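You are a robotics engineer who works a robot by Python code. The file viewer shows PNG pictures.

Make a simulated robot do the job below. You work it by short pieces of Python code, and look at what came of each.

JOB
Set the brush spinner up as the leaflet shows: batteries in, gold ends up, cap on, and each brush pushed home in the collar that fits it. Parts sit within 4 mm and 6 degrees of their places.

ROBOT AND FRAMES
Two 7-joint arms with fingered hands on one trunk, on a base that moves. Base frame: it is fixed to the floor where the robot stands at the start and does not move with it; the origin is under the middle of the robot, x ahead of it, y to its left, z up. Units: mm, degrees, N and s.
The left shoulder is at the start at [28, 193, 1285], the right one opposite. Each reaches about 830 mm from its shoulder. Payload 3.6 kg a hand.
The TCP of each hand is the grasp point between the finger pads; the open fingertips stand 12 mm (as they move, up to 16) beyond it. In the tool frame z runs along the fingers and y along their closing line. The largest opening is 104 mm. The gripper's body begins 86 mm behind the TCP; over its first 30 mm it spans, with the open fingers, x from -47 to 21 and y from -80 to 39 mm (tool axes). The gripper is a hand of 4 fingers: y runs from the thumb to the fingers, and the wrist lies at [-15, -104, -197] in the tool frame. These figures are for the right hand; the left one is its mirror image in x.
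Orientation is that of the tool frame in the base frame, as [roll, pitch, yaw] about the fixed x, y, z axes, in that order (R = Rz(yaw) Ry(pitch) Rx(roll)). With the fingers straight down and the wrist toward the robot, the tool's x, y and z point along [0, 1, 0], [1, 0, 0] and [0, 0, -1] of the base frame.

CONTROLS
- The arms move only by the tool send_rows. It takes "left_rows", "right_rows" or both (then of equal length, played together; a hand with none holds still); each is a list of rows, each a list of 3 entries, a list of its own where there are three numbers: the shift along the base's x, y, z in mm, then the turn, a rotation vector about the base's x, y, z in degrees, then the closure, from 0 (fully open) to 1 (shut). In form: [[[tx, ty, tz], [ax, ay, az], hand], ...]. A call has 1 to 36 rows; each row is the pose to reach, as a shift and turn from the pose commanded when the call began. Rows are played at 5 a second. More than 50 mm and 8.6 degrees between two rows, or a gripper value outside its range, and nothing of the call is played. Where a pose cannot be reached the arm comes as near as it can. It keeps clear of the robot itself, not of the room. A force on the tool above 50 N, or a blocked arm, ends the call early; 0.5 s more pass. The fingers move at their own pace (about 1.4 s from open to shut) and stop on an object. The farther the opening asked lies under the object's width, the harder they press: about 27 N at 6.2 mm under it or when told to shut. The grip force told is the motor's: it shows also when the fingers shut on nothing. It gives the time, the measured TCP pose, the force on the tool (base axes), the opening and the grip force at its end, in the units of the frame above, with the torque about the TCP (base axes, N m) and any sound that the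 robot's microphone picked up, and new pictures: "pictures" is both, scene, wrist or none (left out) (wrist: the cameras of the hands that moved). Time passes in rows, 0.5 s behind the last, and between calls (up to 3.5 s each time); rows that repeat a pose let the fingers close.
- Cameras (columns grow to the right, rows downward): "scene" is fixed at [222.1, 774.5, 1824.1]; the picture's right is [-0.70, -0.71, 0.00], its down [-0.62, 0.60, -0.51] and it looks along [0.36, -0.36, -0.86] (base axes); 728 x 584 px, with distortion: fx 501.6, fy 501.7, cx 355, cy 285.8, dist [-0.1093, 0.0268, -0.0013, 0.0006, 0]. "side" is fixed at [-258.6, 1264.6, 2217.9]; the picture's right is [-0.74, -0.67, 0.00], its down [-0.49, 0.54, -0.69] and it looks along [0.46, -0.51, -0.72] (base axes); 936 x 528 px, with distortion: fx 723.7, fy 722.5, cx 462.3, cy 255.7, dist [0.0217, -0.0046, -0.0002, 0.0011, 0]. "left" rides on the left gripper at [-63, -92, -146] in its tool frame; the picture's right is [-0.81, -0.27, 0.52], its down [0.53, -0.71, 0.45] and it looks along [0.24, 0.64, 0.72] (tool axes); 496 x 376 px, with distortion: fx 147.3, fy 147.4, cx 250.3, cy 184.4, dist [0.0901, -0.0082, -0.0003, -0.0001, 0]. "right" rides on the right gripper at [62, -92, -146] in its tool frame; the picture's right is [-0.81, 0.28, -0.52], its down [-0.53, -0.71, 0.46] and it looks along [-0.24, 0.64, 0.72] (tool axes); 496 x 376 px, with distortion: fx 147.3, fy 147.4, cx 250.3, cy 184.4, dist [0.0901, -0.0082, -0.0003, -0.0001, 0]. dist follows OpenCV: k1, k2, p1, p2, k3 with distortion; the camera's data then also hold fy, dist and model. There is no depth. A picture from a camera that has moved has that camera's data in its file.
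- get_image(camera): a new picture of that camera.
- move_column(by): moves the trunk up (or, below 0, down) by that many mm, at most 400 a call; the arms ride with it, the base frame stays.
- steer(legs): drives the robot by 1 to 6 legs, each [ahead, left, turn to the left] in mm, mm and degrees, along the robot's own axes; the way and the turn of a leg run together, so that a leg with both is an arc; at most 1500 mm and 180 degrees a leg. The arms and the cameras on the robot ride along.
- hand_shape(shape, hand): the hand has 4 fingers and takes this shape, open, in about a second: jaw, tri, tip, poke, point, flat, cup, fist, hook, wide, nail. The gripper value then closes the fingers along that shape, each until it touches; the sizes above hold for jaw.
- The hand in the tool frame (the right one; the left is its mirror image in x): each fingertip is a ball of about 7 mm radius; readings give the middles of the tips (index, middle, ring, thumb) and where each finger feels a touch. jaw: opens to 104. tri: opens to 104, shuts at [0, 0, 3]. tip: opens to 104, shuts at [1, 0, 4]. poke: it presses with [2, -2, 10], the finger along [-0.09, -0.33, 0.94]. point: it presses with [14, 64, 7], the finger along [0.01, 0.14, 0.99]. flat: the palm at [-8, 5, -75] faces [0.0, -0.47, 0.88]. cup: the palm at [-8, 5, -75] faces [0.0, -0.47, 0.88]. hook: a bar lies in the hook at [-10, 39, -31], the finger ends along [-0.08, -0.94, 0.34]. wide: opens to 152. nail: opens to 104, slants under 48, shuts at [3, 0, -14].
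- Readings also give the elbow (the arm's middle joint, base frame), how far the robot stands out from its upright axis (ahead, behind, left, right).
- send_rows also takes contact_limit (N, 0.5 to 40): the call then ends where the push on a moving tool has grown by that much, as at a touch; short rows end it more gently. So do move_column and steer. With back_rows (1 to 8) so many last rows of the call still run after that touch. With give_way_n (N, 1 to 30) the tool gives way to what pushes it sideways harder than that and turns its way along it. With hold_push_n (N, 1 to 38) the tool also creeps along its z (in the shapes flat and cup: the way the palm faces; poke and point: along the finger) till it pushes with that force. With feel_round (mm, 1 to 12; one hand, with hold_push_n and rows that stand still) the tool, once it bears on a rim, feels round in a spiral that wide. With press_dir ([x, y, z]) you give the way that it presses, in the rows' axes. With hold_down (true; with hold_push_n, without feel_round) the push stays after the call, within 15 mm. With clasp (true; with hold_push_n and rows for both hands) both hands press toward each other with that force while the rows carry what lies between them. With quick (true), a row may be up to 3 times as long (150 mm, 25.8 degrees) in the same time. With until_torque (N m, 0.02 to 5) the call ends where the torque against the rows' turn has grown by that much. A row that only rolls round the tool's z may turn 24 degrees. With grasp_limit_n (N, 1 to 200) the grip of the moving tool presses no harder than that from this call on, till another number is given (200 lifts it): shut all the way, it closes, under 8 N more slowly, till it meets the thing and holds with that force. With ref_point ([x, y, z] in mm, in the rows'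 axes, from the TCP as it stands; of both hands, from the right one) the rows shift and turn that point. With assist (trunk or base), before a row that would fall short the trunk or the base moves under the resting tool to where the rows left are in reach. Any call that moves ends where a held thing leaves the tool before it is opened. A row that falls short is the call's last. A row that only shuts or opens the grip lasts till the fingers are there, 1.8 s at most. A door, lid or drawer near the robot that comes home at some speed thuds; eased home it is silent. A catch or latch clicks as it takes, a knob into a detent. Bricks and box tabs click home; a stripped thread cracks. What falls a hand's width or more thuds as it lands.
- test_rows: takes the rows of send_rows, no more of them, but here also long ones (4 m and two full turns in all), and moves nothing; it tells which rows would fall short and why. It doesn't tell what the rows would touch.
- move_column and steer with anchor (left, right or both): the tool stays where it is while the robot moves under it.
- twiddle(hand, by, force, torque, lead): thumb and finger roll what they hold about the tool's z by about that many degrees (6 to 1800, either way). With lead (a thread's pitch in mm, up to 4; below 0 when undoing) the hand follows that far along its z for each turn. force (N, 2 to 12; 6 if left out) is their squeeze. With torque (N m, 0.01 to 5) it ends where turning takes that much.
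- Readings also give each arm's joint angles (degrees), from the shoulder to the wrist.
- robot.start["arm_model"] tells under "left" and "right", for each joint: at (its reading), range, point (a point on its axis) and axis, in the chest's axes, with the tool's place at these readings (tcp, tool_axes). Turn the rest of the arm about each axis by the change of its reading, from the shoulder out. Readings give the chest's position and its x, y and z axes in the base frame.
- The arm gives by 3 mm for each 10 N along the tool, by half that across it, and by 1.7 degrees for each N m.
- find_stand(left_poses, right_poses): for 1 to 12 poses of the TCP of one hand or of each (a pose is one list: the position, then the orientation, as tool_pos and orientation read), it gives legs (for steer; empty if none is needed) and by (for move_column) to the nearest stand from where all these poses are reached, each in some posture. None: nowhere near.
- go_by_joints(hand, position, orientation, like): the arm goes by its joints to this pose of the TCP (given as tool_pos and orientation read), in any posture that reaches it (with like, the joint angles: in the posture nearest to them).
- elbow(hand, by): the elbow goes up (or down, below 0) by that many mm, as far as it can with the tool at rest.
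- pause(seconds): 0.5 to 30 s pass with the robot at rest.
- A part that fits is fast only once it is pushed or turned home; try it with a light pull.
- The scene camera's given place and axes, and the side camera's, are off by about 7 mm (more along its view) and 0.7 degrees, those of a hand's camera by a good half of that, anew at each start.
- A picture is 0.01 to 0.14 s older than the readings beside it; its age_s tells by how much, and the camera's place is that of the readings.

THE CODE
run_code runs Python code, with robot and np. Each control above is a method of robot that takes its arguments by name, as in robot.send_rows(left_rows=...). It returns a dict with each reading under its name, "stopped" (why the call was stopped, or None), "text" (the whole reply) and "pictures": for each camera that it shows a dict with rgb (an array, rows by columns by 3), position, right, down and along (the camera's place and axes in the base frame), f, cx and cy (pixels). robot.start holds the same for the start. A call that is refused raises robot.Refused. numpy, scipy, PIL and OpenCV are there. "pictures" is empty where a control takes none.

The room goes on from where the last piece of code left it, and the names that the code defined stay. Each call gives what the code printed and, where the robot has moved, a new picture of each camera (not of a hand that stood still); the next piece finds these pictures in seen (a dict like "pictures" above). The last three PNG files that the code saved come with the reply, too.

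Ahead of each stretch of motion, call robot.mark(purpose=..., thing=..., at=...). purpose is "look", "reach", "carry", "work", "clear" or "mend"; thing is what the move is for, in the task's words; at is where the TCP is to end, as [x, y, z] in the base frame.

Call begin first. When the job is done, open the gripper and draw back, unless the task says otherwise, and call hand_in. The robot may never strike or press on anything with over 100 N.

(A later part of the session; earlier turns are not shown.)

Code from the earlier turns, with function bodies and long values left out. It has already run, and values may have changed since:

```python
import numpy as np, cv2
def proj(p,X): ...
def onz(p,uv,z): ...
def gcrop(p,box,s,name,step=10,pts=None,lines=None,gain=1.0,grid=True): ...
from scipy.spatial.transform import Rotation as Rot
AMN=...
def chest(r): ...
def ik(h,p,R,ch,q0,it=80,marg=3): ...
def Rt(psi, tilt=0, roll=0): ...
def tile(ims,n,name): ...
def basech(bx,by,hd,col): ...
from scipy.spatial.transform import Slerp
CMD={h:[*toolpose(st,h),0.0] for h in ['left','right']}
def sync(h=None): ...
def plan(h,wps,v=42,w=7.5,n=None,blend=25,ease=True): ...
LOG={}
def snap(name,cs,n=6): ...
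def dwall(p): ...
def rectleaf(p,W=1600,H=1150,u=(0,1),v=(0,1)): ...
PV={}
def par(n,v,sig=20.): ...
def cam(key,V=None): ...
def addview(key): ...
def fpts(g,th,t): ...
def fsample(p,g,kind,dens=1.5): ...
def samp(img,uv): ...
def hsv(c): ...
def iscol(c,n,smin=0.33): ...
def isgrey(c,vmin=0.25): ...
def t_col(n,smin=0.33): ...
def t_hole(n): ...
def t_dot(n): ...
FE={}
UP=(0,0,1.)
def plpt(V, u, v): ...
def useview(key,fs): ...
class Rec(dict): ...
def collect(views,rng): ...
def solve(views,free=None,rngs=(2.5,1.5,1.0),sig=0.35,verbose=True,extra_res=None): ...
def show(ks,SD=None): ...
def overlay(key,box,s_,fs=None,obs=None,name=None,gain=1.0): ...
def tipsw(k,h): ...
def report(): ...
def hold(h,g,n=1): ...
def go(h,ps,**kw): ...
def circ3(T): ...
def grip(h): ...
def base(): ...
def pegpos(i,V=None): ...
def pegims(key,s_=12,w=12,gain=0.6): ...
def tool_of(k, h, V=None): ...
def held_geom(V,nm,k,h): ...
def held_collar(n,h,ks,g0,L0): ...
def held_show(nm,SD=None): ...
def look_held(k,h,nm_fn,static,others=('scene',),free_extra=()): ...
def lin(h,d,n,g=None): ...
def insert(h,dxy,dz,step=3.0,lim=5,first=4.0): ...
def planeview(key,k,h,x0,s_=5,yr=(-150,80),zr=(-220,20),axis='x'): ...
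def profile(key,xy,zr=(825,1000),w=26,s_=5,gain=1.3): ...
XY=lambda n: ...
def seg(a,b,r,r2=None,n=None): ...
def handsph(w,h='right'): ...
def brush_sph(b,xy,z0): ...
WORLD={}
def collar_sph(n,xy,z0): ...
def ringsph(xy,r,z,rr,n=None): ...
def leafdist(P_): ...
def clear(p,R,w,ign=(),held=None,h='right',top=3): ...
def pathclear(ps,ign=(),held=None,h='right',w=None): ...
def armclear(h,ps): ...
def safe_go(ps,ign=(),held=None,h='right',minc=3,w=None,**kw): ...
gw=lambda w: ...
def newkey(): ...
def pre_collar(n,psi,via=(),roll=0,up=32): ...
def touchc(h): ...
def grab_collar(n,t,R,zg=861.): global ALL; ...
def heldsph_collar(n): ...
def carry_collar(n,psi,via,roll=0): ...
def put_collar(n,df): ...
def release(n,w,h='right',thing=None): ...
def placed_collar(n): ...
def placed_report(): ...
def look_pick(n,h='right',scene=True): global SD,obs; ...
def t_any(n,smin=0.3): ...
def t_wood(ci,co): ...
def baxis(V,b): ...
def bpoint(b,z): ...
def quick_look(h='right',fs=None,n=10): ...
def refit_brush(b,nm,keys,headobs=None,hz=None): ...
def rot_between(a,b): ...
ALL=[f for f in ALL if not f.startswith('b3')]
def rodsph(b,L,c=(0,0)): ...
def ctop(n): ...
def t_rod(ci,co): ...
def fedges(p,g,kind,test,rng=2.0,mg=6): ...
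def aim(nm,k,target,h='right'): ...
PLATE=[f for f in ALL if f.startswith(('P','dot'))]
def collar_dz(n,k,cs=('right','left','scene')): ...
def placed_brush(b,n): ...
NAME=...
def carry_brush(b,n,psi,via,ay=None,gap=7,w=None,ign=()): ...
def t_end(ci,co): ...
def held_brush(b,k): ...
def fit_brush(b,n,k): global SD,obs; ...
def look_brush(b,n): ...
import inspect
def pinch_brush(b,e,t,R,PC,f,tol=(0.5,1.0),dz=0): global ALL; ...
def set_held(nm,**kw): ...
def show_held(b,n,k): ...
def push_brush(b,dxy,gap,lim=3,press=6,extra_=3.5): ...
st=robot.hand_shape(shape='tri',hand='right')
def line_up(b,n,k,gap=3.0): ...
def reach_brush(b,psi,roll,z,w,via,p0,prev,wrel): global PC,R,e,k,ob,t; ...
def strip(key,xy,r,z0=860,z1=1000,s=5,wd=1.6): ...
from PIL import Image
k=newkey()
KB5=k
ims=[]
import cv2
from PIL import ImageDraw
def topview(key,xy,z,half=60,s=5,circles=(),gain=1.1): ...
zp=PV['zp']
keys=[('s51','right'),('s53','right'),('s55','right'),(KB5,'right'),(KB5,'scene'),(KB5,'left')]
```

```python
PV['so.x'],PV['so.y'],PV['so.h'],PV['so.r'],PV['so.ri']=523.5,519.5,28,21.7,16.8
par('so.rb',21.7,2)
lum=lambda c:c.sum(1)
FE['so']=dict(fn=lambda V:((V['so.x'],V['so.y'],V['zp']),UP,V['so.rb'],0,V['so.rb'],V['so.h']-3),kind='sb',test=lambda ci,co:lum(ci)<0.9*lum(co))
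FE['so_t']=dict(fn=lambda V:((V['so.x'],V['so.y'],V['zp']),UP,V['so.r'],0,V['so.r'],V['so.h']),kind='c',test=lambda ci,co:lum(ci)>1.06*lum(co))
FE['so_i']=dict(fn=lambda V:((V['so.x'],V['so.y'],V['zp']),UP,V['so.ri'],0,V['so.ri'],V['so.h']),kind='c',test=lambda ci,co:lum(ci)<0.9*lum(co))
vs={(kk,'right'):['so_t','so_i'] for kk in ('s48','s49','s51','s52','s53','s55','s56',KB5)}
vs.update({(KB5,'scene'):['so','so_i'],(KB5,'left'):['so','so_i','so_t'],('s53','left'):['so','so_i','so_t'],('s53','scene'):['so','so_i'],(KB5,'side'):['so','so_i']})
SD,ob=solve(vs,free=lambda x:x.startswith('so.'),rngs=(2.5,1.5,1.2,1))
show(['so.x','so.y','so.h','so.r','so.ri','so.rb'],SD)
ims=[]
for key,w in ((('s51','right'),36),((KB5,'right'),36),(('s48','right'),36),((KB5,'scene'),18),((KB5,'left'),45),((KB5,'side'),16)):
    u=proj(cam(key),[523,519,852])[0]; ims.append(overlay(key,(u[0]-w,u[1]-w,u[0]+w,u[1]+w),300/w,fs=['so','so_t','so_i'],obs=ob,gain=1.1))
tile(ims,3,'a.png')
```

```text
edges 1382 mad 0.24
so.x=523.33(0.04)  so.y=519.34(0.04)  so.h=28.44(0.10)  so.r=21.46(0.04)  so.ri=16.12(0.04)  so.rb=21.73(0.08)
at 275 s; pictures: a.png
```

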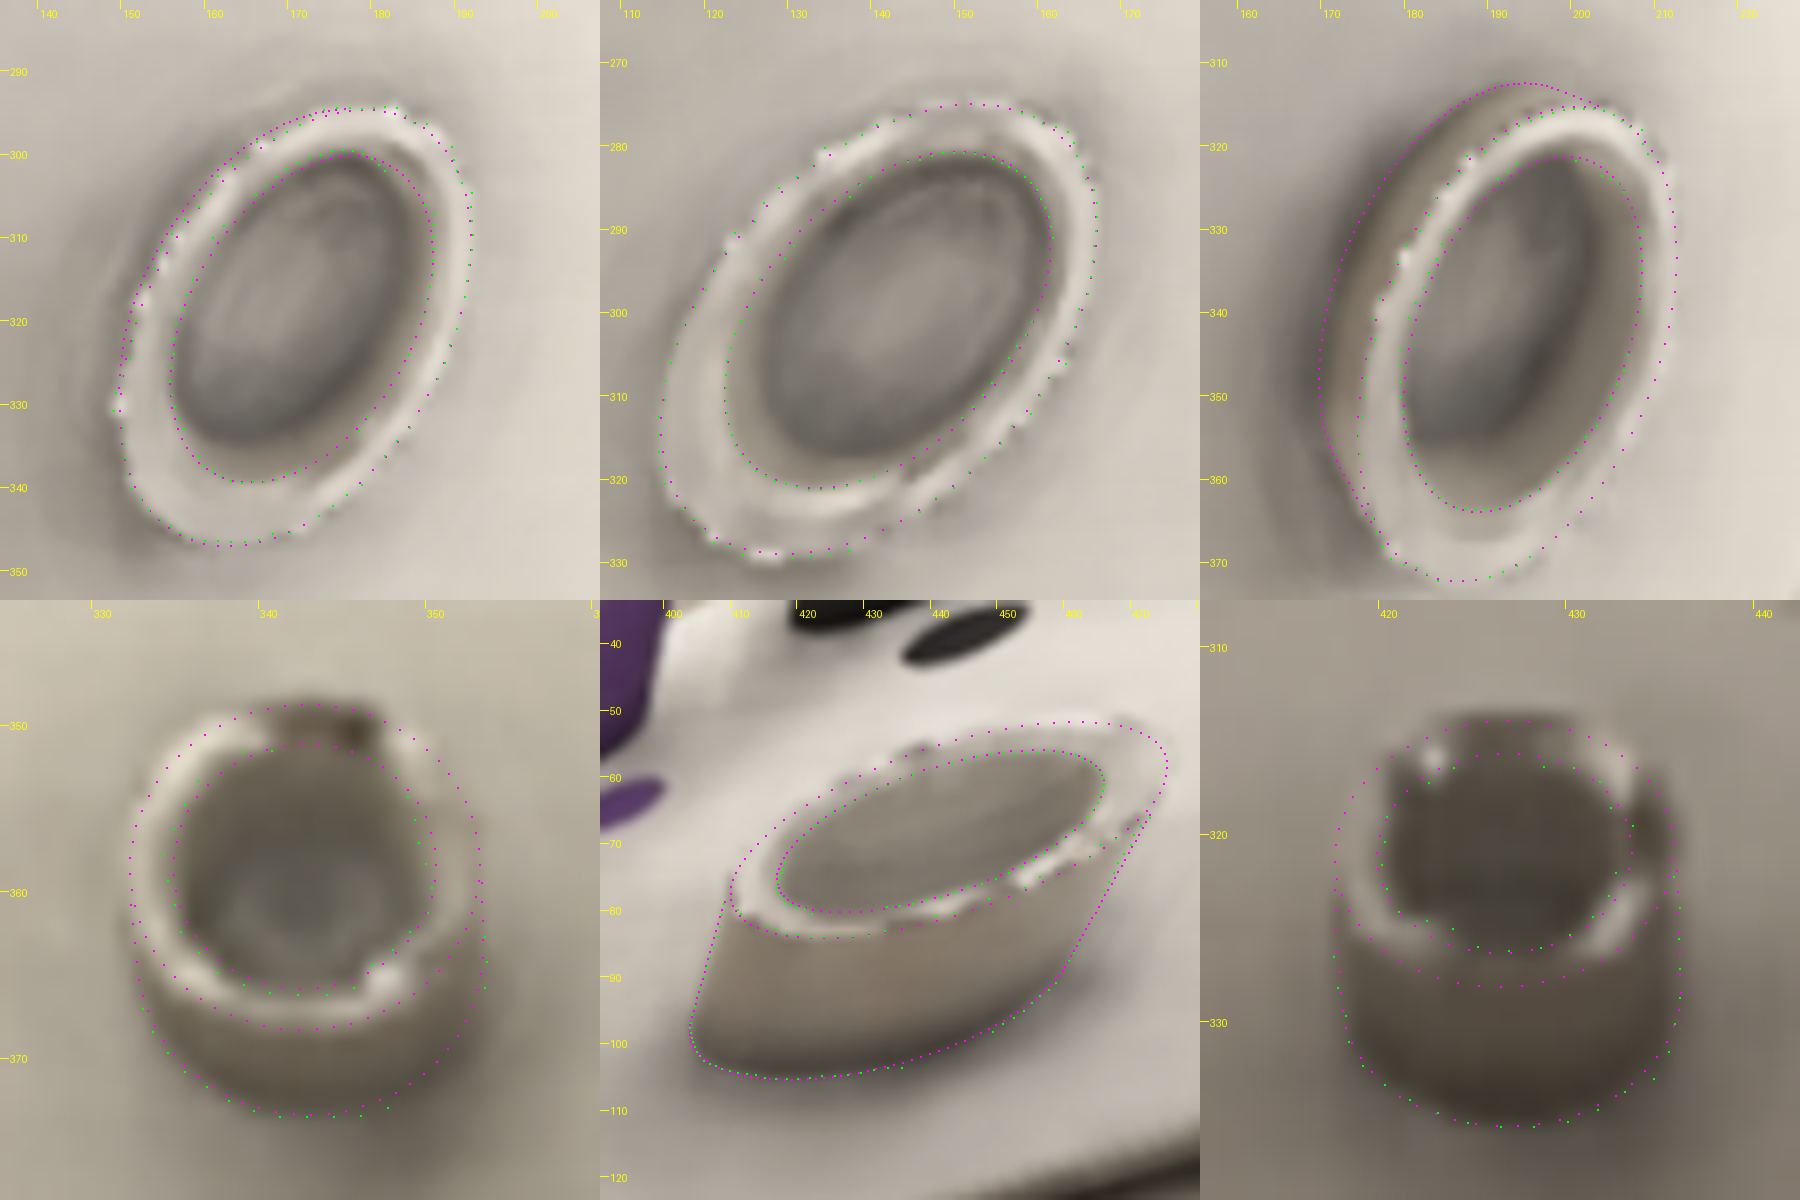

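```python
SD,ob=solve({(KB5,'scene'):['bowl2'],(KB5,'side'):['bowl2'],(KB5,'right'):['bowl2'],('s55','right'):['bowl2']},free=lambda x:x.startswith('bowl2.'),rngs=(3,2,1.2)); show(['bowl2.x','bowl2.y'],SD)
ims=[]
for key,w in (((KB5,'right'),55),((KB5,'scene'),32),((KB5,'side'),28)):
    u=proj(cam(key),[620,295,868])[0]; ims.append(overlay(key,(u[0]-w,u[1]-w,u[0]+w,u[1]+w),300/w,fs=['bowl2'],obs=ob,gain=1.1))
# best earlier views of the splash ring
cand=[]
for kk in LOG:
    for c in ('right','left'):
        if c in LOG[kk]:
            try: p=cam((kk,c))
            except Exception: continue
            X=np.array([709,-40,843.]); d=X-p['position']; u=proj(p,X)[0]
            if d@p['along']>0.4*np.linalg.norm(d) and 10<u[0]<486 and 10<u[1]<366: cand.append((round(np.linalg.norm(d)),kk,c,u.round(),round(np.degrees(np.arcsin(-d[2]/np.linalg.norm(d))))))
cand.sort(key=lambda x:x[0]); print(cand[:14])
for key,w in (((cand[0][1],cand[0][2]),55),((KB5,'scene'),24),(('s53','side'),24)):
    if key[1]=='scene': key=('s33','scene') if 'scene' in LOG['s33'] else key
    u=proj(cam(key),[709,-40,843])[0]; ims.append(overlay(key,(u[0]-w,u[1]-w,u[0]+w,u[1]+w),300/w,fs=['ring','ring_h'],obs=[],gain=1.2))
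tile(ims,3,'a.png')
```

```text
edges 291 mad 0.17
bowl2.x=620.16(0.16)  bowl2.y=296.10(0.16)
[(319, 's22', 'right', array([269., 180.]), 40), (331, 's24', 'right', array([289., 199.]), 38), (338, 's20', 'right', array([325., 249.]), 38), (362, 's16', 'right', array([345., 313.]), 34), (375, 's9', 'left', array([312., 200.]), 65), (377, 's18', 'right', array([309., 207.]), 32), (383, 's5', 'left', array([305., 221.]), 70), (453, 's5', 'right', array([251., 135.]), 33), (490, 's3', 'right', array([283., 292.]), 48), (521, 's0', 'right', array([241., 183.]), 48), (521, 's1', 'right', array([241., 183.]), 48), (533, 's2', 'right', array([256., 182.]), 43), (669, 's2', 'left', array([346.,  77.]), 33), (673, 's0', 'left', array([356.,  71.]), 32)]
at 275 s; pictures: a.png
```

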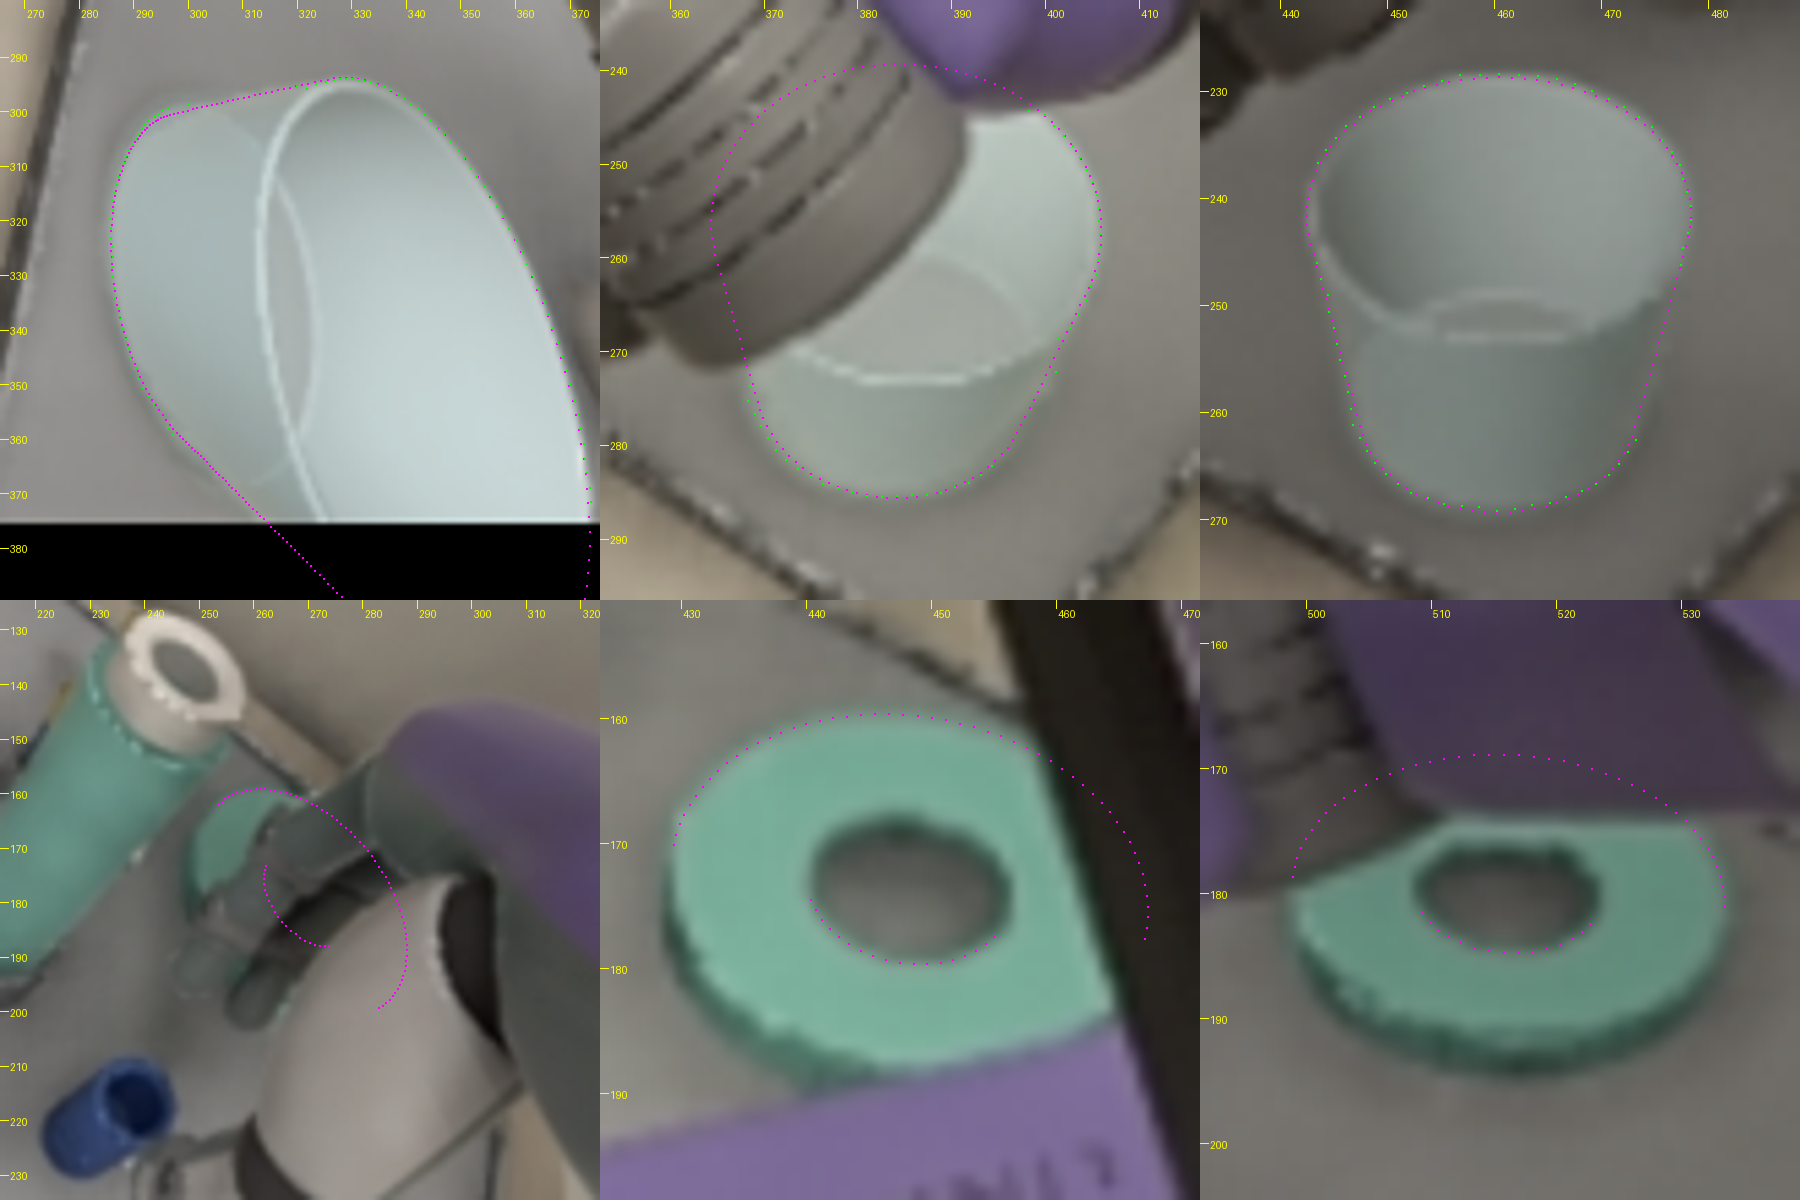

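```python
def rpy(R): return [float(x) for x in Rot.from_matrix(R).as_euler('xyz',degrees=True)]
def P6(p,psi): return [float(x) for x in p]+rpy(Rt(psi))
poses=[P6((620,296,895),10),P6((620,296,960),10),P6((509.5,734,900),30),P6((540,752,950),30),P6((740,-58,847),-30),P6((784,67,940),10),P6((784,67,1000),10),P6((523,519,1030),5),P6((523,519,940),5),P6((819,-45,878),-25),P6((690,149,850),0),P6((690,149,990),0)]
for p_ in poses:
    try: r_=robot.find_stand(right_poses=[p_]); print(np.round(p_[:3]),r_['text'][:160].replace('\n',' '))
    except Exception as ex: print('ERR',ex)
r_=robot.find_stand(right_poses=poses); print(r_['text'][:400])
for uv in ((700,393),(790,443),(760,500),(745,525)): print(uv,onz(cam((KB5,'side')),uv,0).round())
```

```text
[620. 296. 895.] legs: [] by: 0.0
[620. 296. 960.] legs: [[0.0, 75.0, 0.0]] by: 0.0
[510. 734. 900.] legs: [] by: -100.0
[540. 752. 950.] legs: [] by: -100.0
[740. -58. 847.] legs: [] by: 0.0
[784.  67. 940.] legs: [] by: 0.0
[ 784.   67. 1000.] legs: [] by: 0.0
[ 523.  519. 1030.] legs: [] by: 0.0
[523. 519. 940.] legs: [] by: 0.0
[819. -45. 878.] legs: [] by: -100.0
[690. 149. 850.] legs: [] by: 0.0
[690. 149. 990.] legs: [] by: 0.0
legs: [[-75.0, 75.0, 0.0]]
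by: -200.0
(700, 393) [[  77. -383.    0.]]
(790, 443) [[-246. -413.    0.]]
(760, 500) [[-266. -156.    0.]]
(745, 525) [[-269.  -49.    0.]]
at 275 s; pictures: scene, side
```

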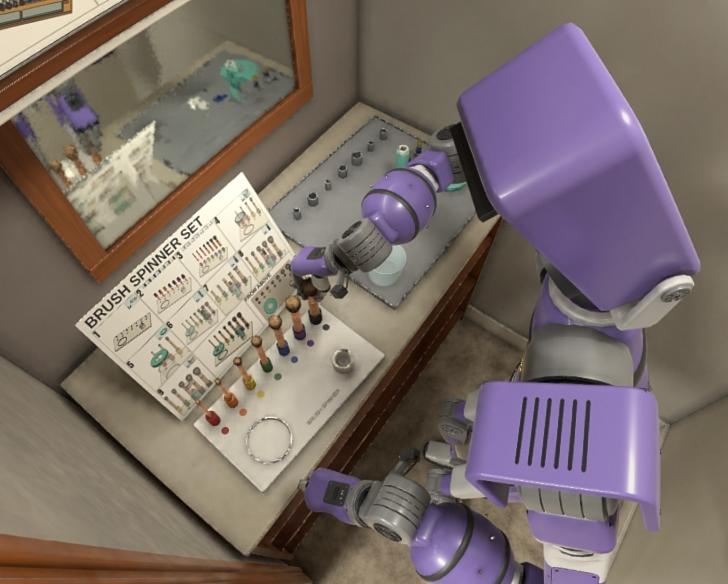

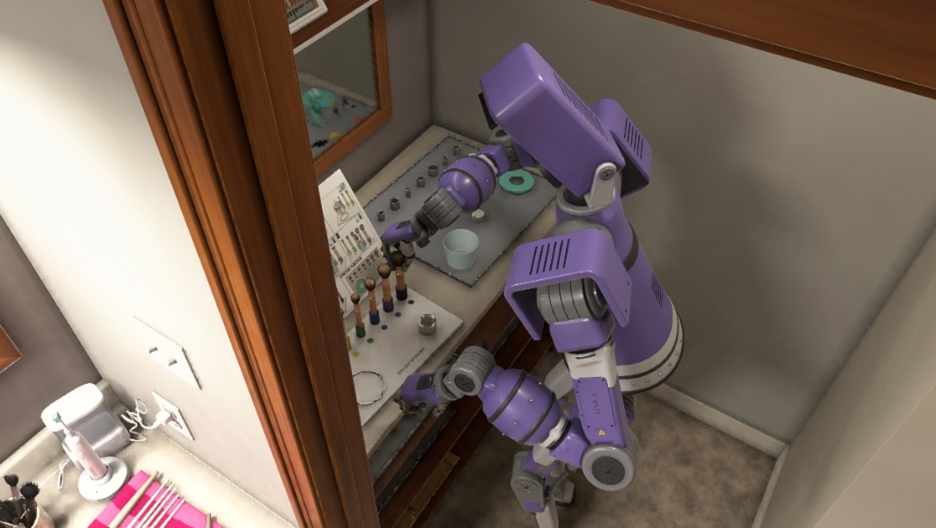

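```python
print(AMN['right']['rg'], AMN['left']['rg'])
def simpath(h,wps,ch,q0,start,marg=2,step=40):
    q=np.array(q0,float); p0,R0=start; out=[]
    for name,p,R in wps:
        p=np.array(p,float); n=max(1,int(np.linalg.norm(p-p0)/step)+1,int(np.degrees(Rot.from_matrix(R@R0.T).magnitude())/7)); sl=Slerp([0,1],Rot.from_matrix([R0,R])); em=0; wl=1e9; zl=1e9; mm=1e9
        for i in range(n):
            f=(i+1)/n; q,e,pts=ik(h,p0+(p-p0)*f,sl(f).as_matrix(),ch,q,marg=marg); em=max(em,e)
            s_=np.vstack([seg(pts[1],pts[3],55,n=6),seg(pts[3],pts[3]+(pts[5]-pts[3])*.35,60,n=3),seg(pts[3]+(pts[5]-pts[3])*.5,pts[3]+(pts[5]-pts[3])*.7,70,n=2)])
            wl=min(wl,(dwall(s_.T)-s_[:,3]).min()); zl=min(zl,(s_[:,2]-s_[:,3]).min())
            rg=AMN[h]['rg']; mg=np.minimum(q-rg[:,0],rg[:,1]-q); mm=min(mm,mg.min())
        out.append((name,round(em,1),round(wl),round(zl),round(mm),int(mg.argmin())+1,np.round(q).astype(int).tolist())); p0,R0=p,R
    return out
WP=[('up',(643,494,1012),Rt(15)),('overbowl',(620,296,950),Rt(10)),('bowl',(620,296,895),Rt(10)),('lift',(620,296,950),Rt(10)),('via',(530,560,955),Rt(30)),('over pring',(509.5,734,930),Rt(45)),('pring',(509.5,734,897),Rt(45)),('up',(509.5,734,950),Rt(45)),('via',(540,500,950),Rt(20)),('via',(640,200,950),Rt(-15)),('ring',(740,-58,847),Rt(-30)),('via',(640,200,950),Rt(-15)),('via',(550,520,950),Rt(20)),('onbowl',(535,759,920),Rt(45)),('via',(550,520,990),Rt(20)),('oversp',(784,67,1000),Rt(10)),('sp',(784,67,940),Rt(10)),('lift',(784,67,1000),Rt(10)),('oversock',(523,519,1000),Rt(3)),('sock',(523,519,943),Rt(3)),('up',(523,519,1000),Rt(3)),('via',(780,60,950),Rt(-20)),('bat1',(819,-45,878),Rt(-25)),('via',(780,60,950),Rt(-20)),('oversock',(523,519,1025),Rt(10)),('cap',(690,149,852),Rt(0)),('oversock',(523,519,1000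),Rt(10))]
b0=base(); print(b0, chest(st)[0], basech(*b0,0)[0])
def ev(bx,by,hd,col,verbose=False):
    ch=basech(bx,by,hd,col); ch0=basech(*b0,0)
    T=ch[1]@ch0[1].T; p=ch[0]+T@(CMD['right'][0]-ch0[0]); 
    o=simpath('right',WP,ch,st['right_joint angles'],(p,T@CMD['right'][1]))
    print((bx,by,hd,col),'maxerr',max(x[1] for x in o),'wall',min(x[2] for x in o),'z',min(x[3] for x in o),'bad',[(x[0],x[1],x[5]) for x in o if x[1]>0.3])
    if verbose:
        for x in o: print('   ',x)
ev(215,372,29.5,0,True)
for bx,by in ((140,360),(140,400),(170,420),(120,400)):
    for col in (0,-60): ev(bx,by,29.5,col)
```

```text
[[ -66.  170.]
 [ -23.  147.]
 [-147.  147.]
 [   2.  144.]
 [-164.  164.]
 [-115.  115.]
 [-172.  172.]] [[ -66.  170.]
 [ -23.  147.]
 [-147.  147.]
 [   2.  144.]
 [-164.  164.]
 [-115.  115.]
 [-172.  172.]]
[215.4 372.   29.5] [ 215.9  374.8 1290.1] [ 222.18877443  375.84090377 1289.7       ]
(215, 372, 29.5, 0) maxerr 19.0 wall 72 z 971 bad [('overbowl', np.float64(13.7), 4), ('lift', np.float64(13.7), 4), ('via', np.float64(14.0), 6), ('via', np.float64(19.0), 4), ('via', np.float64(6.4), 4), ('via', np.float64(16.1), 6), ('oversp', np.float64(5.1), 4), ('oversock', np.float64(16.2), 6), ('via', np.float64(6.1), 4), ('oversock', np.float64(14.1), 6), ('cap', np.float64(10.1), 4), ('oversock', np.float64(2.9), 6)]
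    ('up', np.float64(0.0), 272, 1079, 11, 6, [71, 39, -69, 126, 30, -104, 85])
    ('overbowl', np.float64(13.7), 112, 1091, 2, 4, [40, 77, -59, 142, 21, -78, 90])
    ('bowl', np.float64(0.0), 112, 1050, 2, 4, [34, 74, -64, 138, 8, -75, 95])
    ('lift', np.float64(13.7), 111, 1073, 2, 4, [35, 77, -54, 142, 21, -79, 89])
    ('via', np.float64(14.0), 140, 986, 2, 6, [49, 20, -66, 125, 7, -107, 69])
    ('over pring', np.float64(0.0), 380, 988, 12, 2, [59, -4, -71, 88, 11, -86, 58])
    ('pring', np.float64(0.0), 380, 1006, 19, 2, [57, -4, -72, 84, 9, -81, 59])
    ('up', np.float64(0.0), 380, 1013, 19, 2, [61, -4, -69, 90, 12, -89, 58])
    ('via', np.float64(0.0), 317, 982, 4, 6, [45, 27, -64, 133, 4, -111, 76])
    ('via', np.float64(19.0), 89, 988, 2, 4, [6, 92, -31, 142, 23, -78, 115])
    ('ring', np.float64(0.0), 79, 1051, 5, 7, [-1, 98, -49, 93, 15, -28, 133])
    ('via', np.float64(6.4), 89, 1065, 2, 4, [3, 92, -28, 142, 23, -78, 115])
    ('via', np.float64(16.1), 97, 971, 2, 6, [43, 22, -60, 129, 2, -111, 70])
    ('onbowl', np.float64(0.0), 363, 972, 8, 2, [59, -8, -66, 77, 10, -80, 53])
    ('via', np.float64(0.0), 339, 984, 2, 6, [66, 28, -75, 132, 22, -113, 91])
    ('oversp', np.float64(5.1), 78, 1061, 2, 4, [39, 109, -60, 107, 67, -22, 47])
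    ('sp', np.float64(0.0), 80, 1123, 39, 4, [41, 102, -67, 102, 51, -19, 58])
    ('lift', np.float64(0.0), 81, 1150, 37, 4, [39, 109, -60, 107, 67, -21, 47])
    ('oversock', np.float64(16.2), 78, 1073, 2, 6, [94, 19, -101, 130, 49, -113, 135])
    ('sock', np.float64(0.0), 380, 1088, 4, 6, [89, 18, -108, 126, 41, -108, 136])
    ('up', np.float64(0.0), 380, 1113, 2, 6, [94, 19, -101, 130, 49, -113, 135])
    ('via', np.float64(6.1), 74, 1119, 2, 4, [83, 99, -99, 110, 40, -51, 87])
    ('bat1', np.float64(0.0), 72, 1063, 40, 3, [78, 91, -107, 81, 45, -29, 85])
    ('via', np.float64(0.0), 74, 1078, 34, 4, [84, 99, -99, 110, 40, -51, 87])
    ('oversock', np.float64(14.1), 74, 1109, 2, 6, [96, 21, -97, 134, 49, -113, 128])
    ('cap', np.float64(10.1), 87, 1043, 2, 4, [54, 90, -93, 119, 5, -47, 110])
    ('oversock', np.float64(2.9), 90, 1051, 2, 6, [90, 22, -98, 132, 42, -113, 125])
(140, 360, 29.5, 0) maxerr 0.0 wall 81 z 1031 bad []
(140, 360, 29.5, -60) maxerr 2.5 wall 77 z 993 bad [('via', np.float64(2.5), 4)]
(140, 400, 29.5, 0) maxerr 0.0 wall 92 z 1028 bad []
(140, 400, 29.5, -60) maxerr 13.0 wall 88 z 967 bad [('via', np.float64(5.7), 6), ('via', np.float64(13.0), 4), ('via', np.float64(7.4), 6), ('oversock', np.float64(4.4), 6), ('via', np.float64(0.7), 4), ('oversock', np.float64(4.8), 6), ('cap', np.float64(11.2), 4), ('oversock', np.float64(7.5), 6)]
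(170, 420, 29.5, 0) maxerr 7.2 wall 94 z 1025 bad [('via', np.float64(1.8), 4), ('oversock', np.float64(4.8), 6), ('oversock', np.float64(7.2), 6), ('cap', np.float64(6.7), 4)]
(170, 420, 29.5, -60) maxerr 38.3 wall 90 z 952 bad [('overbowl', np.float64(19.3), 4), ('bowl', np.float64(11.7), 4), ('lift', np.float64(19.3), 4), ('via', np.float64(31.0), 6), ('via', np.float64(12.0), 4), ('via', np.float64(38.3), 4), ('via', np.float64(2.0), 4), ('via', np.float64(32.6), 6), ('via', np.float64(2.6), 4), ('oversp', np.float64(19.2), 2), ('oversock', np.float64(29.9), 4), ('up', np.float64(0.6), 4), ('via', np.float64(26.4), 2), ('oversock', np.float64(30.1), 4), ('cap', np.float64(37.1), 4), ('oversock', np.float64(33.5), 4)]
(120, 400, 29.5, 0) maxerr 0.0 wall 95 z 1029 bad []
(120, 400, 29.5, -60) maxerr 0.0 wall 92 z 998 bad []
at 275 s; pictures: none, as the robot has not moved
```

```python
ev(130,385,29.5,0,True)
p0=release('black',54,thing=NAME['b5']); print(st.get('right_touch'),st['right_width'])
placed_brush('b5','black')
assert st.get('right_touch') is None
robot.mark(purpose='reach',thing='bowl',at=[620.0,296.0,895.0])
ps=plan('right',[(p0+[0,0,74],None,gw(56)),((706,283,975),Rt(10),0.0)],v=40,blend=20)
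print('own',pathclear(ps[:6],[x for x in WORLD if x!='p_b5']))
safe_go(ps,ign=('p_b5',))
b0=base(); a=np.radians(b0[2]); dx,dy=-85,13
st=robot.steer(legs=[[dx*np.cos(a)+dy*np.sin(a),-dx*np.sin(a)+dy*np.cos(a),0]])
print(st['text'])
sync('right'); sync('left'); print(CMD)
```

```text
(130, 385, 29.5, 0) maxerr 0.0 wall 89 z 1030 bad []
    ('up', np.float64(0.0), 286, 1083, 24, 6, [73, 44, -67, 113, 35, -90, 75])
    ('overbowl', np.float64(0.0), 137, 1103, 14, 4, [54, 81, -68, 130, 28, -67, 84])
    ('bowl', np.float64(0.0), 141, 1057, 17, 4, [50, 76, -71, 124, 20, -62, 88])
    ('lift', np.float64(0.0), 137, 1080, 14, 4, [54, 81, -68, 130, 28, -67, 84])
    ('via', np.float64(0.0), 154, 1060, 13, 6, [66, 33, -74, 119, 23, -91, 75])
    ('over pring', np.float64(0.0), 371, 1056, 26, 2, [72, 5, -78, 83, 26, -74, 61])
    ('pring', np.float64(0.0), 408, 1030, 28, 2, [70, 5, -79, 79, 23, -70, 61])
    ('up', np.float64(0.0), 408, 1051, 28, 2, [74, 6, -77, 85, 27, -77, 61])
    ('via', np.float64(0.0), 296, 1056, 18, 4, [62, 41, -72, 126, 21, -95, 83])
    ('via', np.float64(0.0), 118, 1069, 11, 4, [48, 89, -64, 127, 31, -70, 101])
    ('ring', np.float64(0.0), 89, 1033, 21, 2, [41, 85, -73, 70, 47, -27, 86])
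    ('via', np.float64(0.0), 109, 1047, 17, 4, [48, 89, -63, 127, 31, -70, 101])
    ('via', np.float64(0.0), 127, 1055, 12, 6, [62, 37, -70, 121, 21, -95, 80])
    ('onbowl', np.float64(0.0), 343, 1050, 23, 2, [73, 1, -76, 70, 27, -68, 56])
    ('via', np.float64(0.0), 319, 1056, 15, 6, [66, 37, -68, 124, 26, -100, 80])
    ('oversp', np.float64(0.0), 112, 1080, 15, 2, [53, 93, -59, 84, 84, -35, 17])
    ('sp', np.float64(0.0), 115, 1105, 56, 2, [50, 88, -63, 79, 82, -28, 18])
    ('lift', np.float64(0.0), 114, 1130, 54, 2, [53, 93, -59, 84, 84, -35, 17])
    ('oversock', np.float64(0.0), 111, 1075, 2, 6, [78, 31, -81, 125, 34, -112, 107])
    ('sock', np.float64(0.0), 354, 1071, 6, 6, [73, 32, -87, 120, 26, -106, 108])
    ('up', np.float64(0.0), 355, 1092, 2, 6, [78, 31, -81, 125, 34, -113, 107])
    ('via', np.float64(0.0), 121, 1112, 5, 4, [69, 88, -79, 88, 51, -47, 72])
    ('bat1', np.float64(0.0), 92, 1048, 47, 4, [63, 75, -83, 49, 73, -28, 48])
    ('via', np.float64(0.0), 106, 1066, 56, 4, [71, 88, -81, 88, 51, -47, 72])
    ('oversock', np.float64(0.0), 120, 1118, 5, 6, [81, 34, -80, 128, 37, -110, 101])
    ('cap', np.float64(0.0), 126, 1038, 9, 4, [60, 85, -90, 102, 21, -37, 93])
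    ('oversock', np.float64(0.0), 127, 1048, 7, 6, [78, 34, -81, 127, 33, -108, 101])
None 54.8
clearance [(2.2, 0, 'ring', 'p_b5')]
own 2.2
clearance [(23.7, 1, 'index', 'p_b2'), (59.9, 9, 'thumb', 'bowl'), (94.3, 5, 'index', 'leaflet')]
arm (107, 9, 'wall') ikerr 0.0 q [ 56.  82. -64. 131.  33. -68.  81.]
right pos [705.9 281.6 973.4] psi 10.2 z [-0.     0.002 -1.   ] F [-0.2, -0.1, -0.1] T [0.01, -0.04, -0.02] w 97.5 gf 0.1 | stop: None
clock: 281.5
left_tool_pos: [255.0, 729.3, 909.6]
left_orientation: [179.9, 0.1, 117.7]
left_ft_force: [-0.6, -1.0, -0.6]
left_ft_torque: [-0.01, -0.03, 0.0]
left_width: 39.3
left_gripper_force: 0.1
left_shape: tri
left_fingertips: [[-8.6, 26.5, 4.3], [9.2, 27.4, 4.3], [25.6, -6.7, -55.2], [0.6, -28.0, 2.7]]
left_joint angles: [-15.9, 24.0, 6.6, 143.7, 17.1, -75.9, 14.0]
left_elbow: [-109.8, 619.7, 1022.6]
right_tool_pos: [620.5, 295.6, 972.3]
right_orientation: [-180.0, 0.0, 100.2]
right_ft_force: [0.2, -1.0, 0.5]
right_ft_torque: [0.01, -0.03, 0.04]
right_width: 97.5
right_gripper_force: 0.0
right_shape: tri
right_fingertips: [[9.3, 57.6, 2.8], [-7.9, 58.9, 3.7], [-25.1, -6.6, -56.4], [0.1, -60.0, 1.4]]
right_joint angles: [54.2, 81.9, -63.0, 131.3, 32.8, -68.0, 80.9]
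right_elbow: [442.9, -8.6, 1241.4]
trunk travel left (down, up): [-507.0, 29.0]
robot x, y, heading: [122.9, 381.9, 29.7]
stands out: [458.0, 260.0, 390.0, 566.0]
chest position: [132.0, 387.4, 1288.7]
chest axes: [[0.8435, 0.4814, -0.2383], [-0.4958, 0.8685, -0.0005], [0.2067, 0.1186, 0.9712]]
stops so far: 2
{'left': [array([255. , 729.3, 909.6]), array([[-0.46484134,  0.88539086,  0.0023566 ],
       [ 0.88539228,  0.46484403, -0.000734  ],
       [-0.00174533,  0.00174533, -0.99999695]]), 0.62], 'right': [array([620.5, 295.6, 972.3]), array([[-0.17708474,  0.98419561, -0.        ],
       [ 0.98419561,  0.17708474, -0.        ],
       [ 0.        , -0.        , -1.        ]]), 0.0]}
at 282 s; pictures: scene, right, left, side
```

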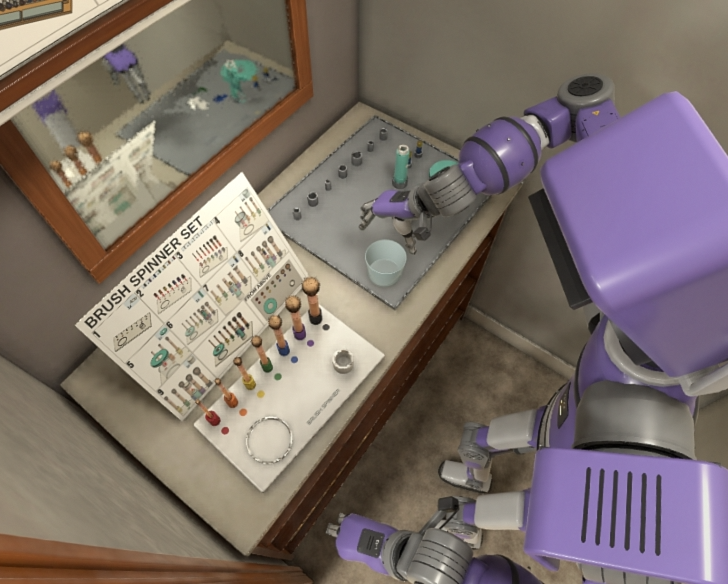

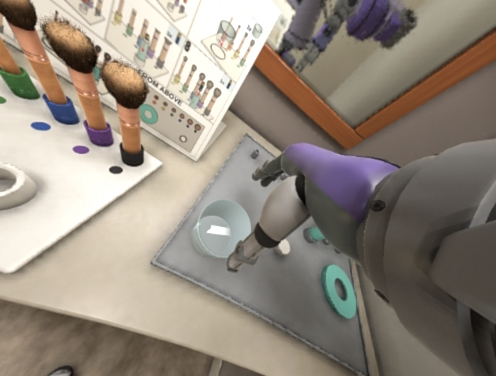

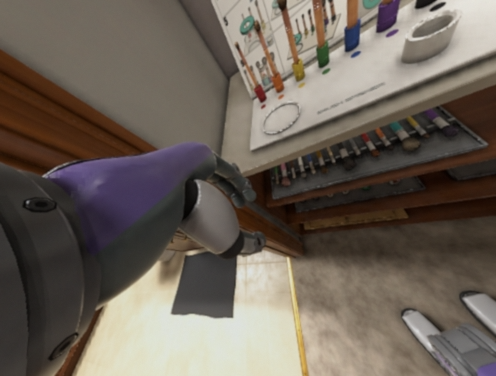

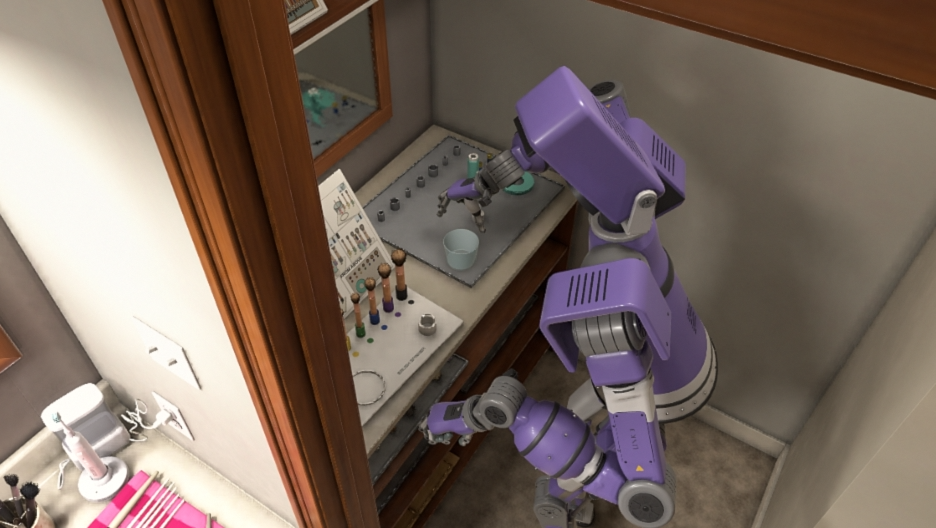

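```python
PLATE=PLATE+['so','so_t','so_i']; ALL=ALL+['so','so_t','so_i']
k=newkey(); snap(k,['right','left','scene','side'],n=14); useview((k,'right'),ALL); addview((k,'left'))
SD,ob=solve({(k,'right'):ALL,(k,'left'):PLATE,(k,'scene'):['bowl2','cap','ring','ring_h'],(k,'side'):['bowl2','ring','ring_h']},free=lambda x:x.startswith((k+'.','bowl2.')),rngs=(3,2,1.2,1))
show(['bowl2.x','bowl2.y'],SD); t,R=tool_of(k,'right'); print(t.round(1),R[:,2].round(3)); KBW=k
print('bowl in tool',(R.T@(np.array([PV['bowl2.x'],PV['bowl2.y'],891])-t)).round(1))
ims=[]
for key,X,w,fs in (((k,'right'),(620,296,870),50,['bowl2']),((k,'right'),(709,-40,843),45,['ring','ring_h']),((k,'right'),(600,520,860),90,PLATE)):
    u=proj(cam(key),X)[0]; ims.append(overlay(key,(u[0]-w,u[1]-w,u[0]+w,u[1]+w),300/w,fs=fs,obs=ob,gain=1.1))
tile(ims,3,'a.png')
```

```text
edges 1077 mad 0.13
bowl2.x=620.23(0.22)  bowl2.y=295.82(0.23)
[621.  294.2 971.8] [ 0.001 -0.002 -1.   ]
bowl in tool [ 1.8 -0.5 80.8]
at 303 s; pictures: a.png
```

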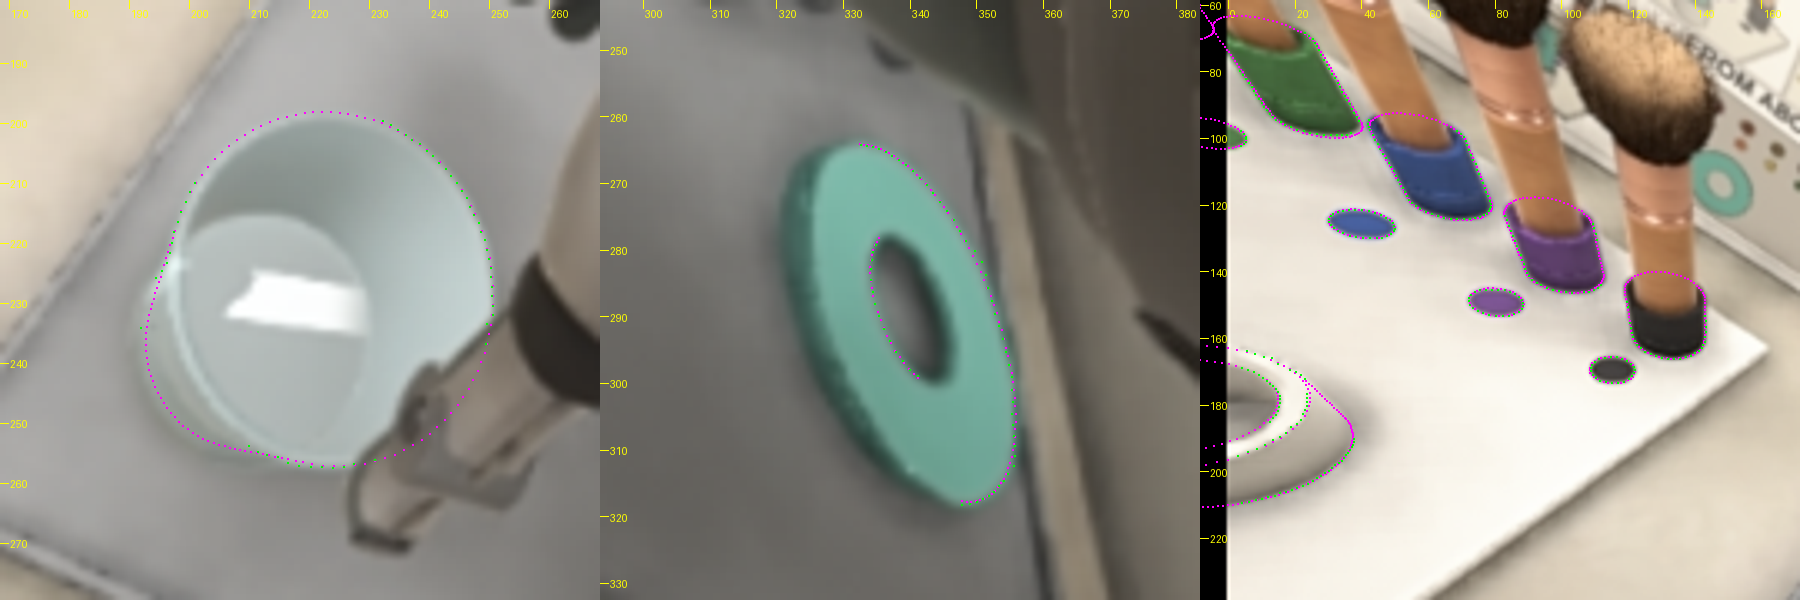

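```python
e=R.T@(np.array([PV['bowl2.x'],PV['bowl2.y'],891])-t)
d=R@np.array([e[0]-0.3,e[1]+0.7,0]); p0=CMD['right'][0]; pg=p0+d; pg[2]=p0[2]+(895-t[2])
robot.mark(purpose='reach',thing='bowl',at=[float(x) for x in pg])
ps=plan('right',[(pg+[0,0,45],Rt(10),0),(pg,Rt(10),0)],v=18,blend=8); print(len(ps))
safe_go(ps,ign=('bowl',),w=104)
k,t,R,ob=quick_look(); e=R.T@(np.array([PV['bowl2.x'],PV['bowl2.y'],t[2]-3.5])-t)
print(t.round(1),e.round(2),st['right_fingertips'],st.get('right_touch'))
u=proj(cam((k,'right')),(620,296,880))[0]; w=70
tile([overlay((k,'right'),(u[0]-w,u[1]-w,u[0]+w,u[1]+w),400/w,fs=['bowl2'],obs=ob,gain=1.1)],1,'a.png')
```

```text
7
clearance [(47.0, 6, 'index', 'table')]
arm (135, 0, 'wall') ikerr 0.0 q [ 48.  76. -68. 123.  21. -62.  86.]
right pos [621.5 295.9 894.8] psi 10.1 z [-0. -0. -1.] F [0.6, -0.3, -0.3] T [0.02, 0.03, -0.01] w 97.5 gf 0.1 | stop: None
edges 368 mad 0.13
[621.  296.1 895.1] [-0.11 -0.82  3.5 ] [[9.3, 57.6, 2.8], [-7.9, 58.9, 3.7], [-25.1, -6.6, -56.4], [0.1, -60.0, 1.4]] None
at 312 s; pictures: scene, right, side, a.png
```

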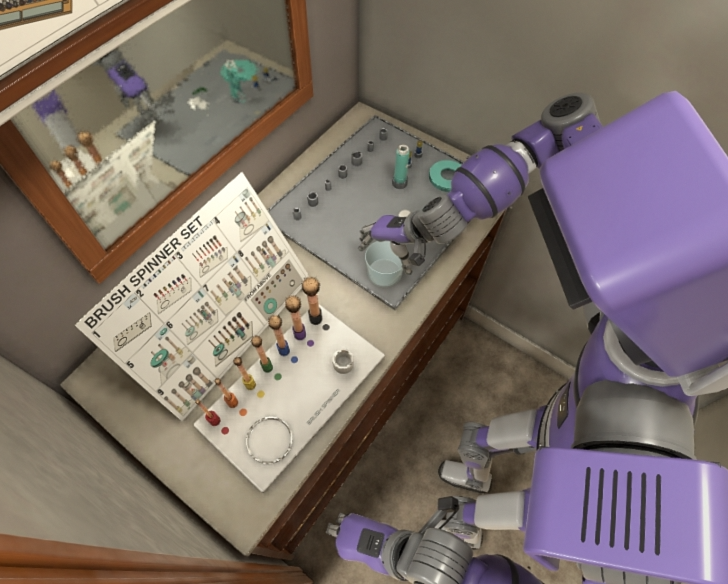

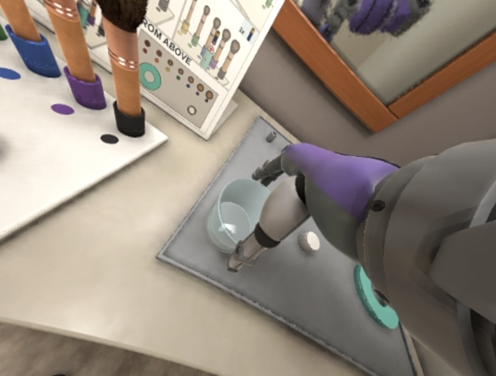

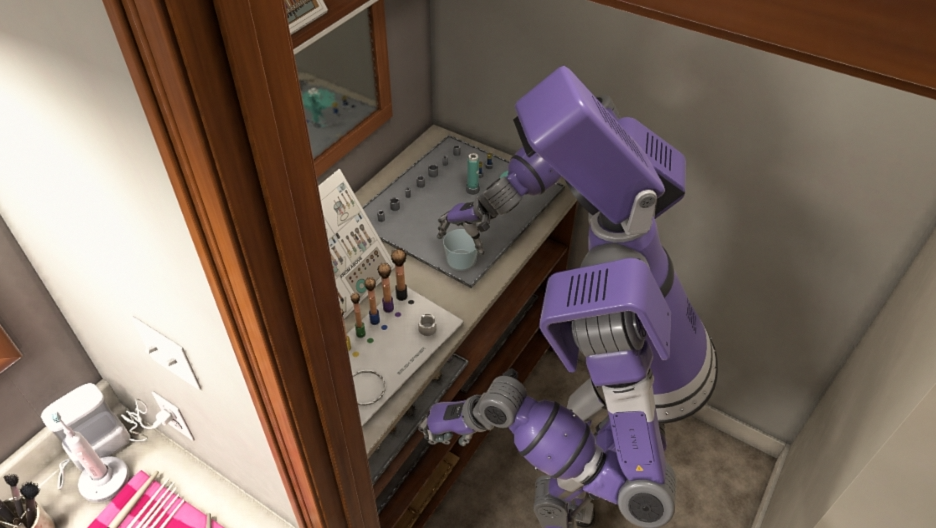

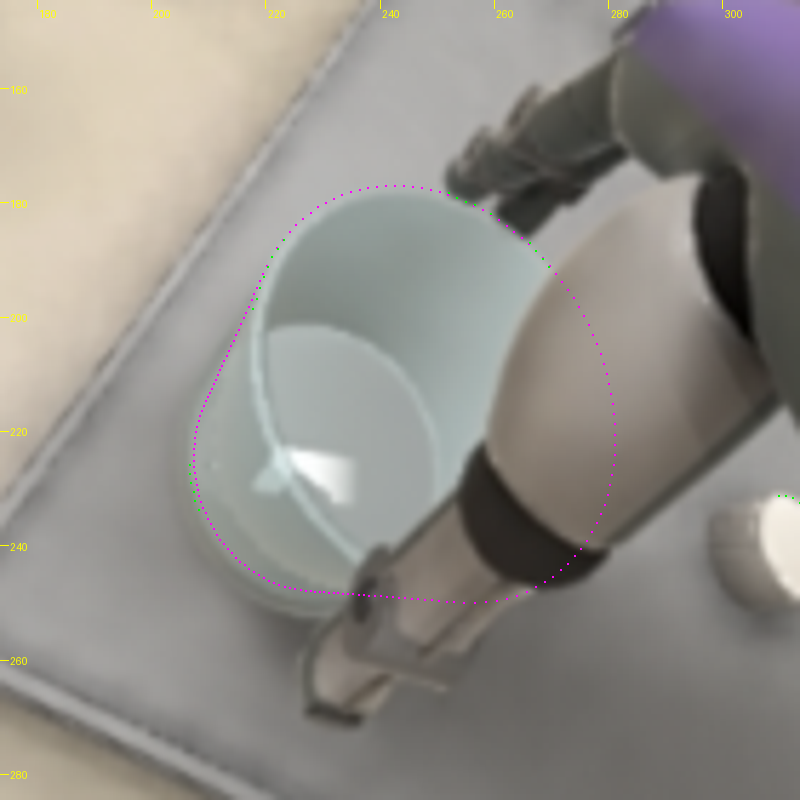

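```python
TB=t.copy()
go('right',hold('right',1.0),grasp_limit_n=12); grip('right'); print(st['clock'])
```

```text
right pos [621.5 296.  894.7] psi 10.2 z [-0. -0. -1.] F [-0.3, 0.0, -0.2] T [-0.02, 0.02, -0.02] w 88.3 gf 12.1 | stop: None
   {'left_mean force': [-0.12, 0.04, 0.01]}
tips [[8.8, 50.0, 3.6], [-8.5, 48.9, 4.6], [-25.1, -6.6, -56.4], [1.3, -52.0, 3.0]] -> (array([ 3.3, -0.9]), np.float64(51.2)) touch [[7.2, 45.5, -1.9], [-7.5, 43.9, 3.8], None, [1.0, -44.2, -2.4]] -> (array([4.6, 0.6]), np.float64(45.0))
314.8
at 315 s; pictures: scene, right, side
```

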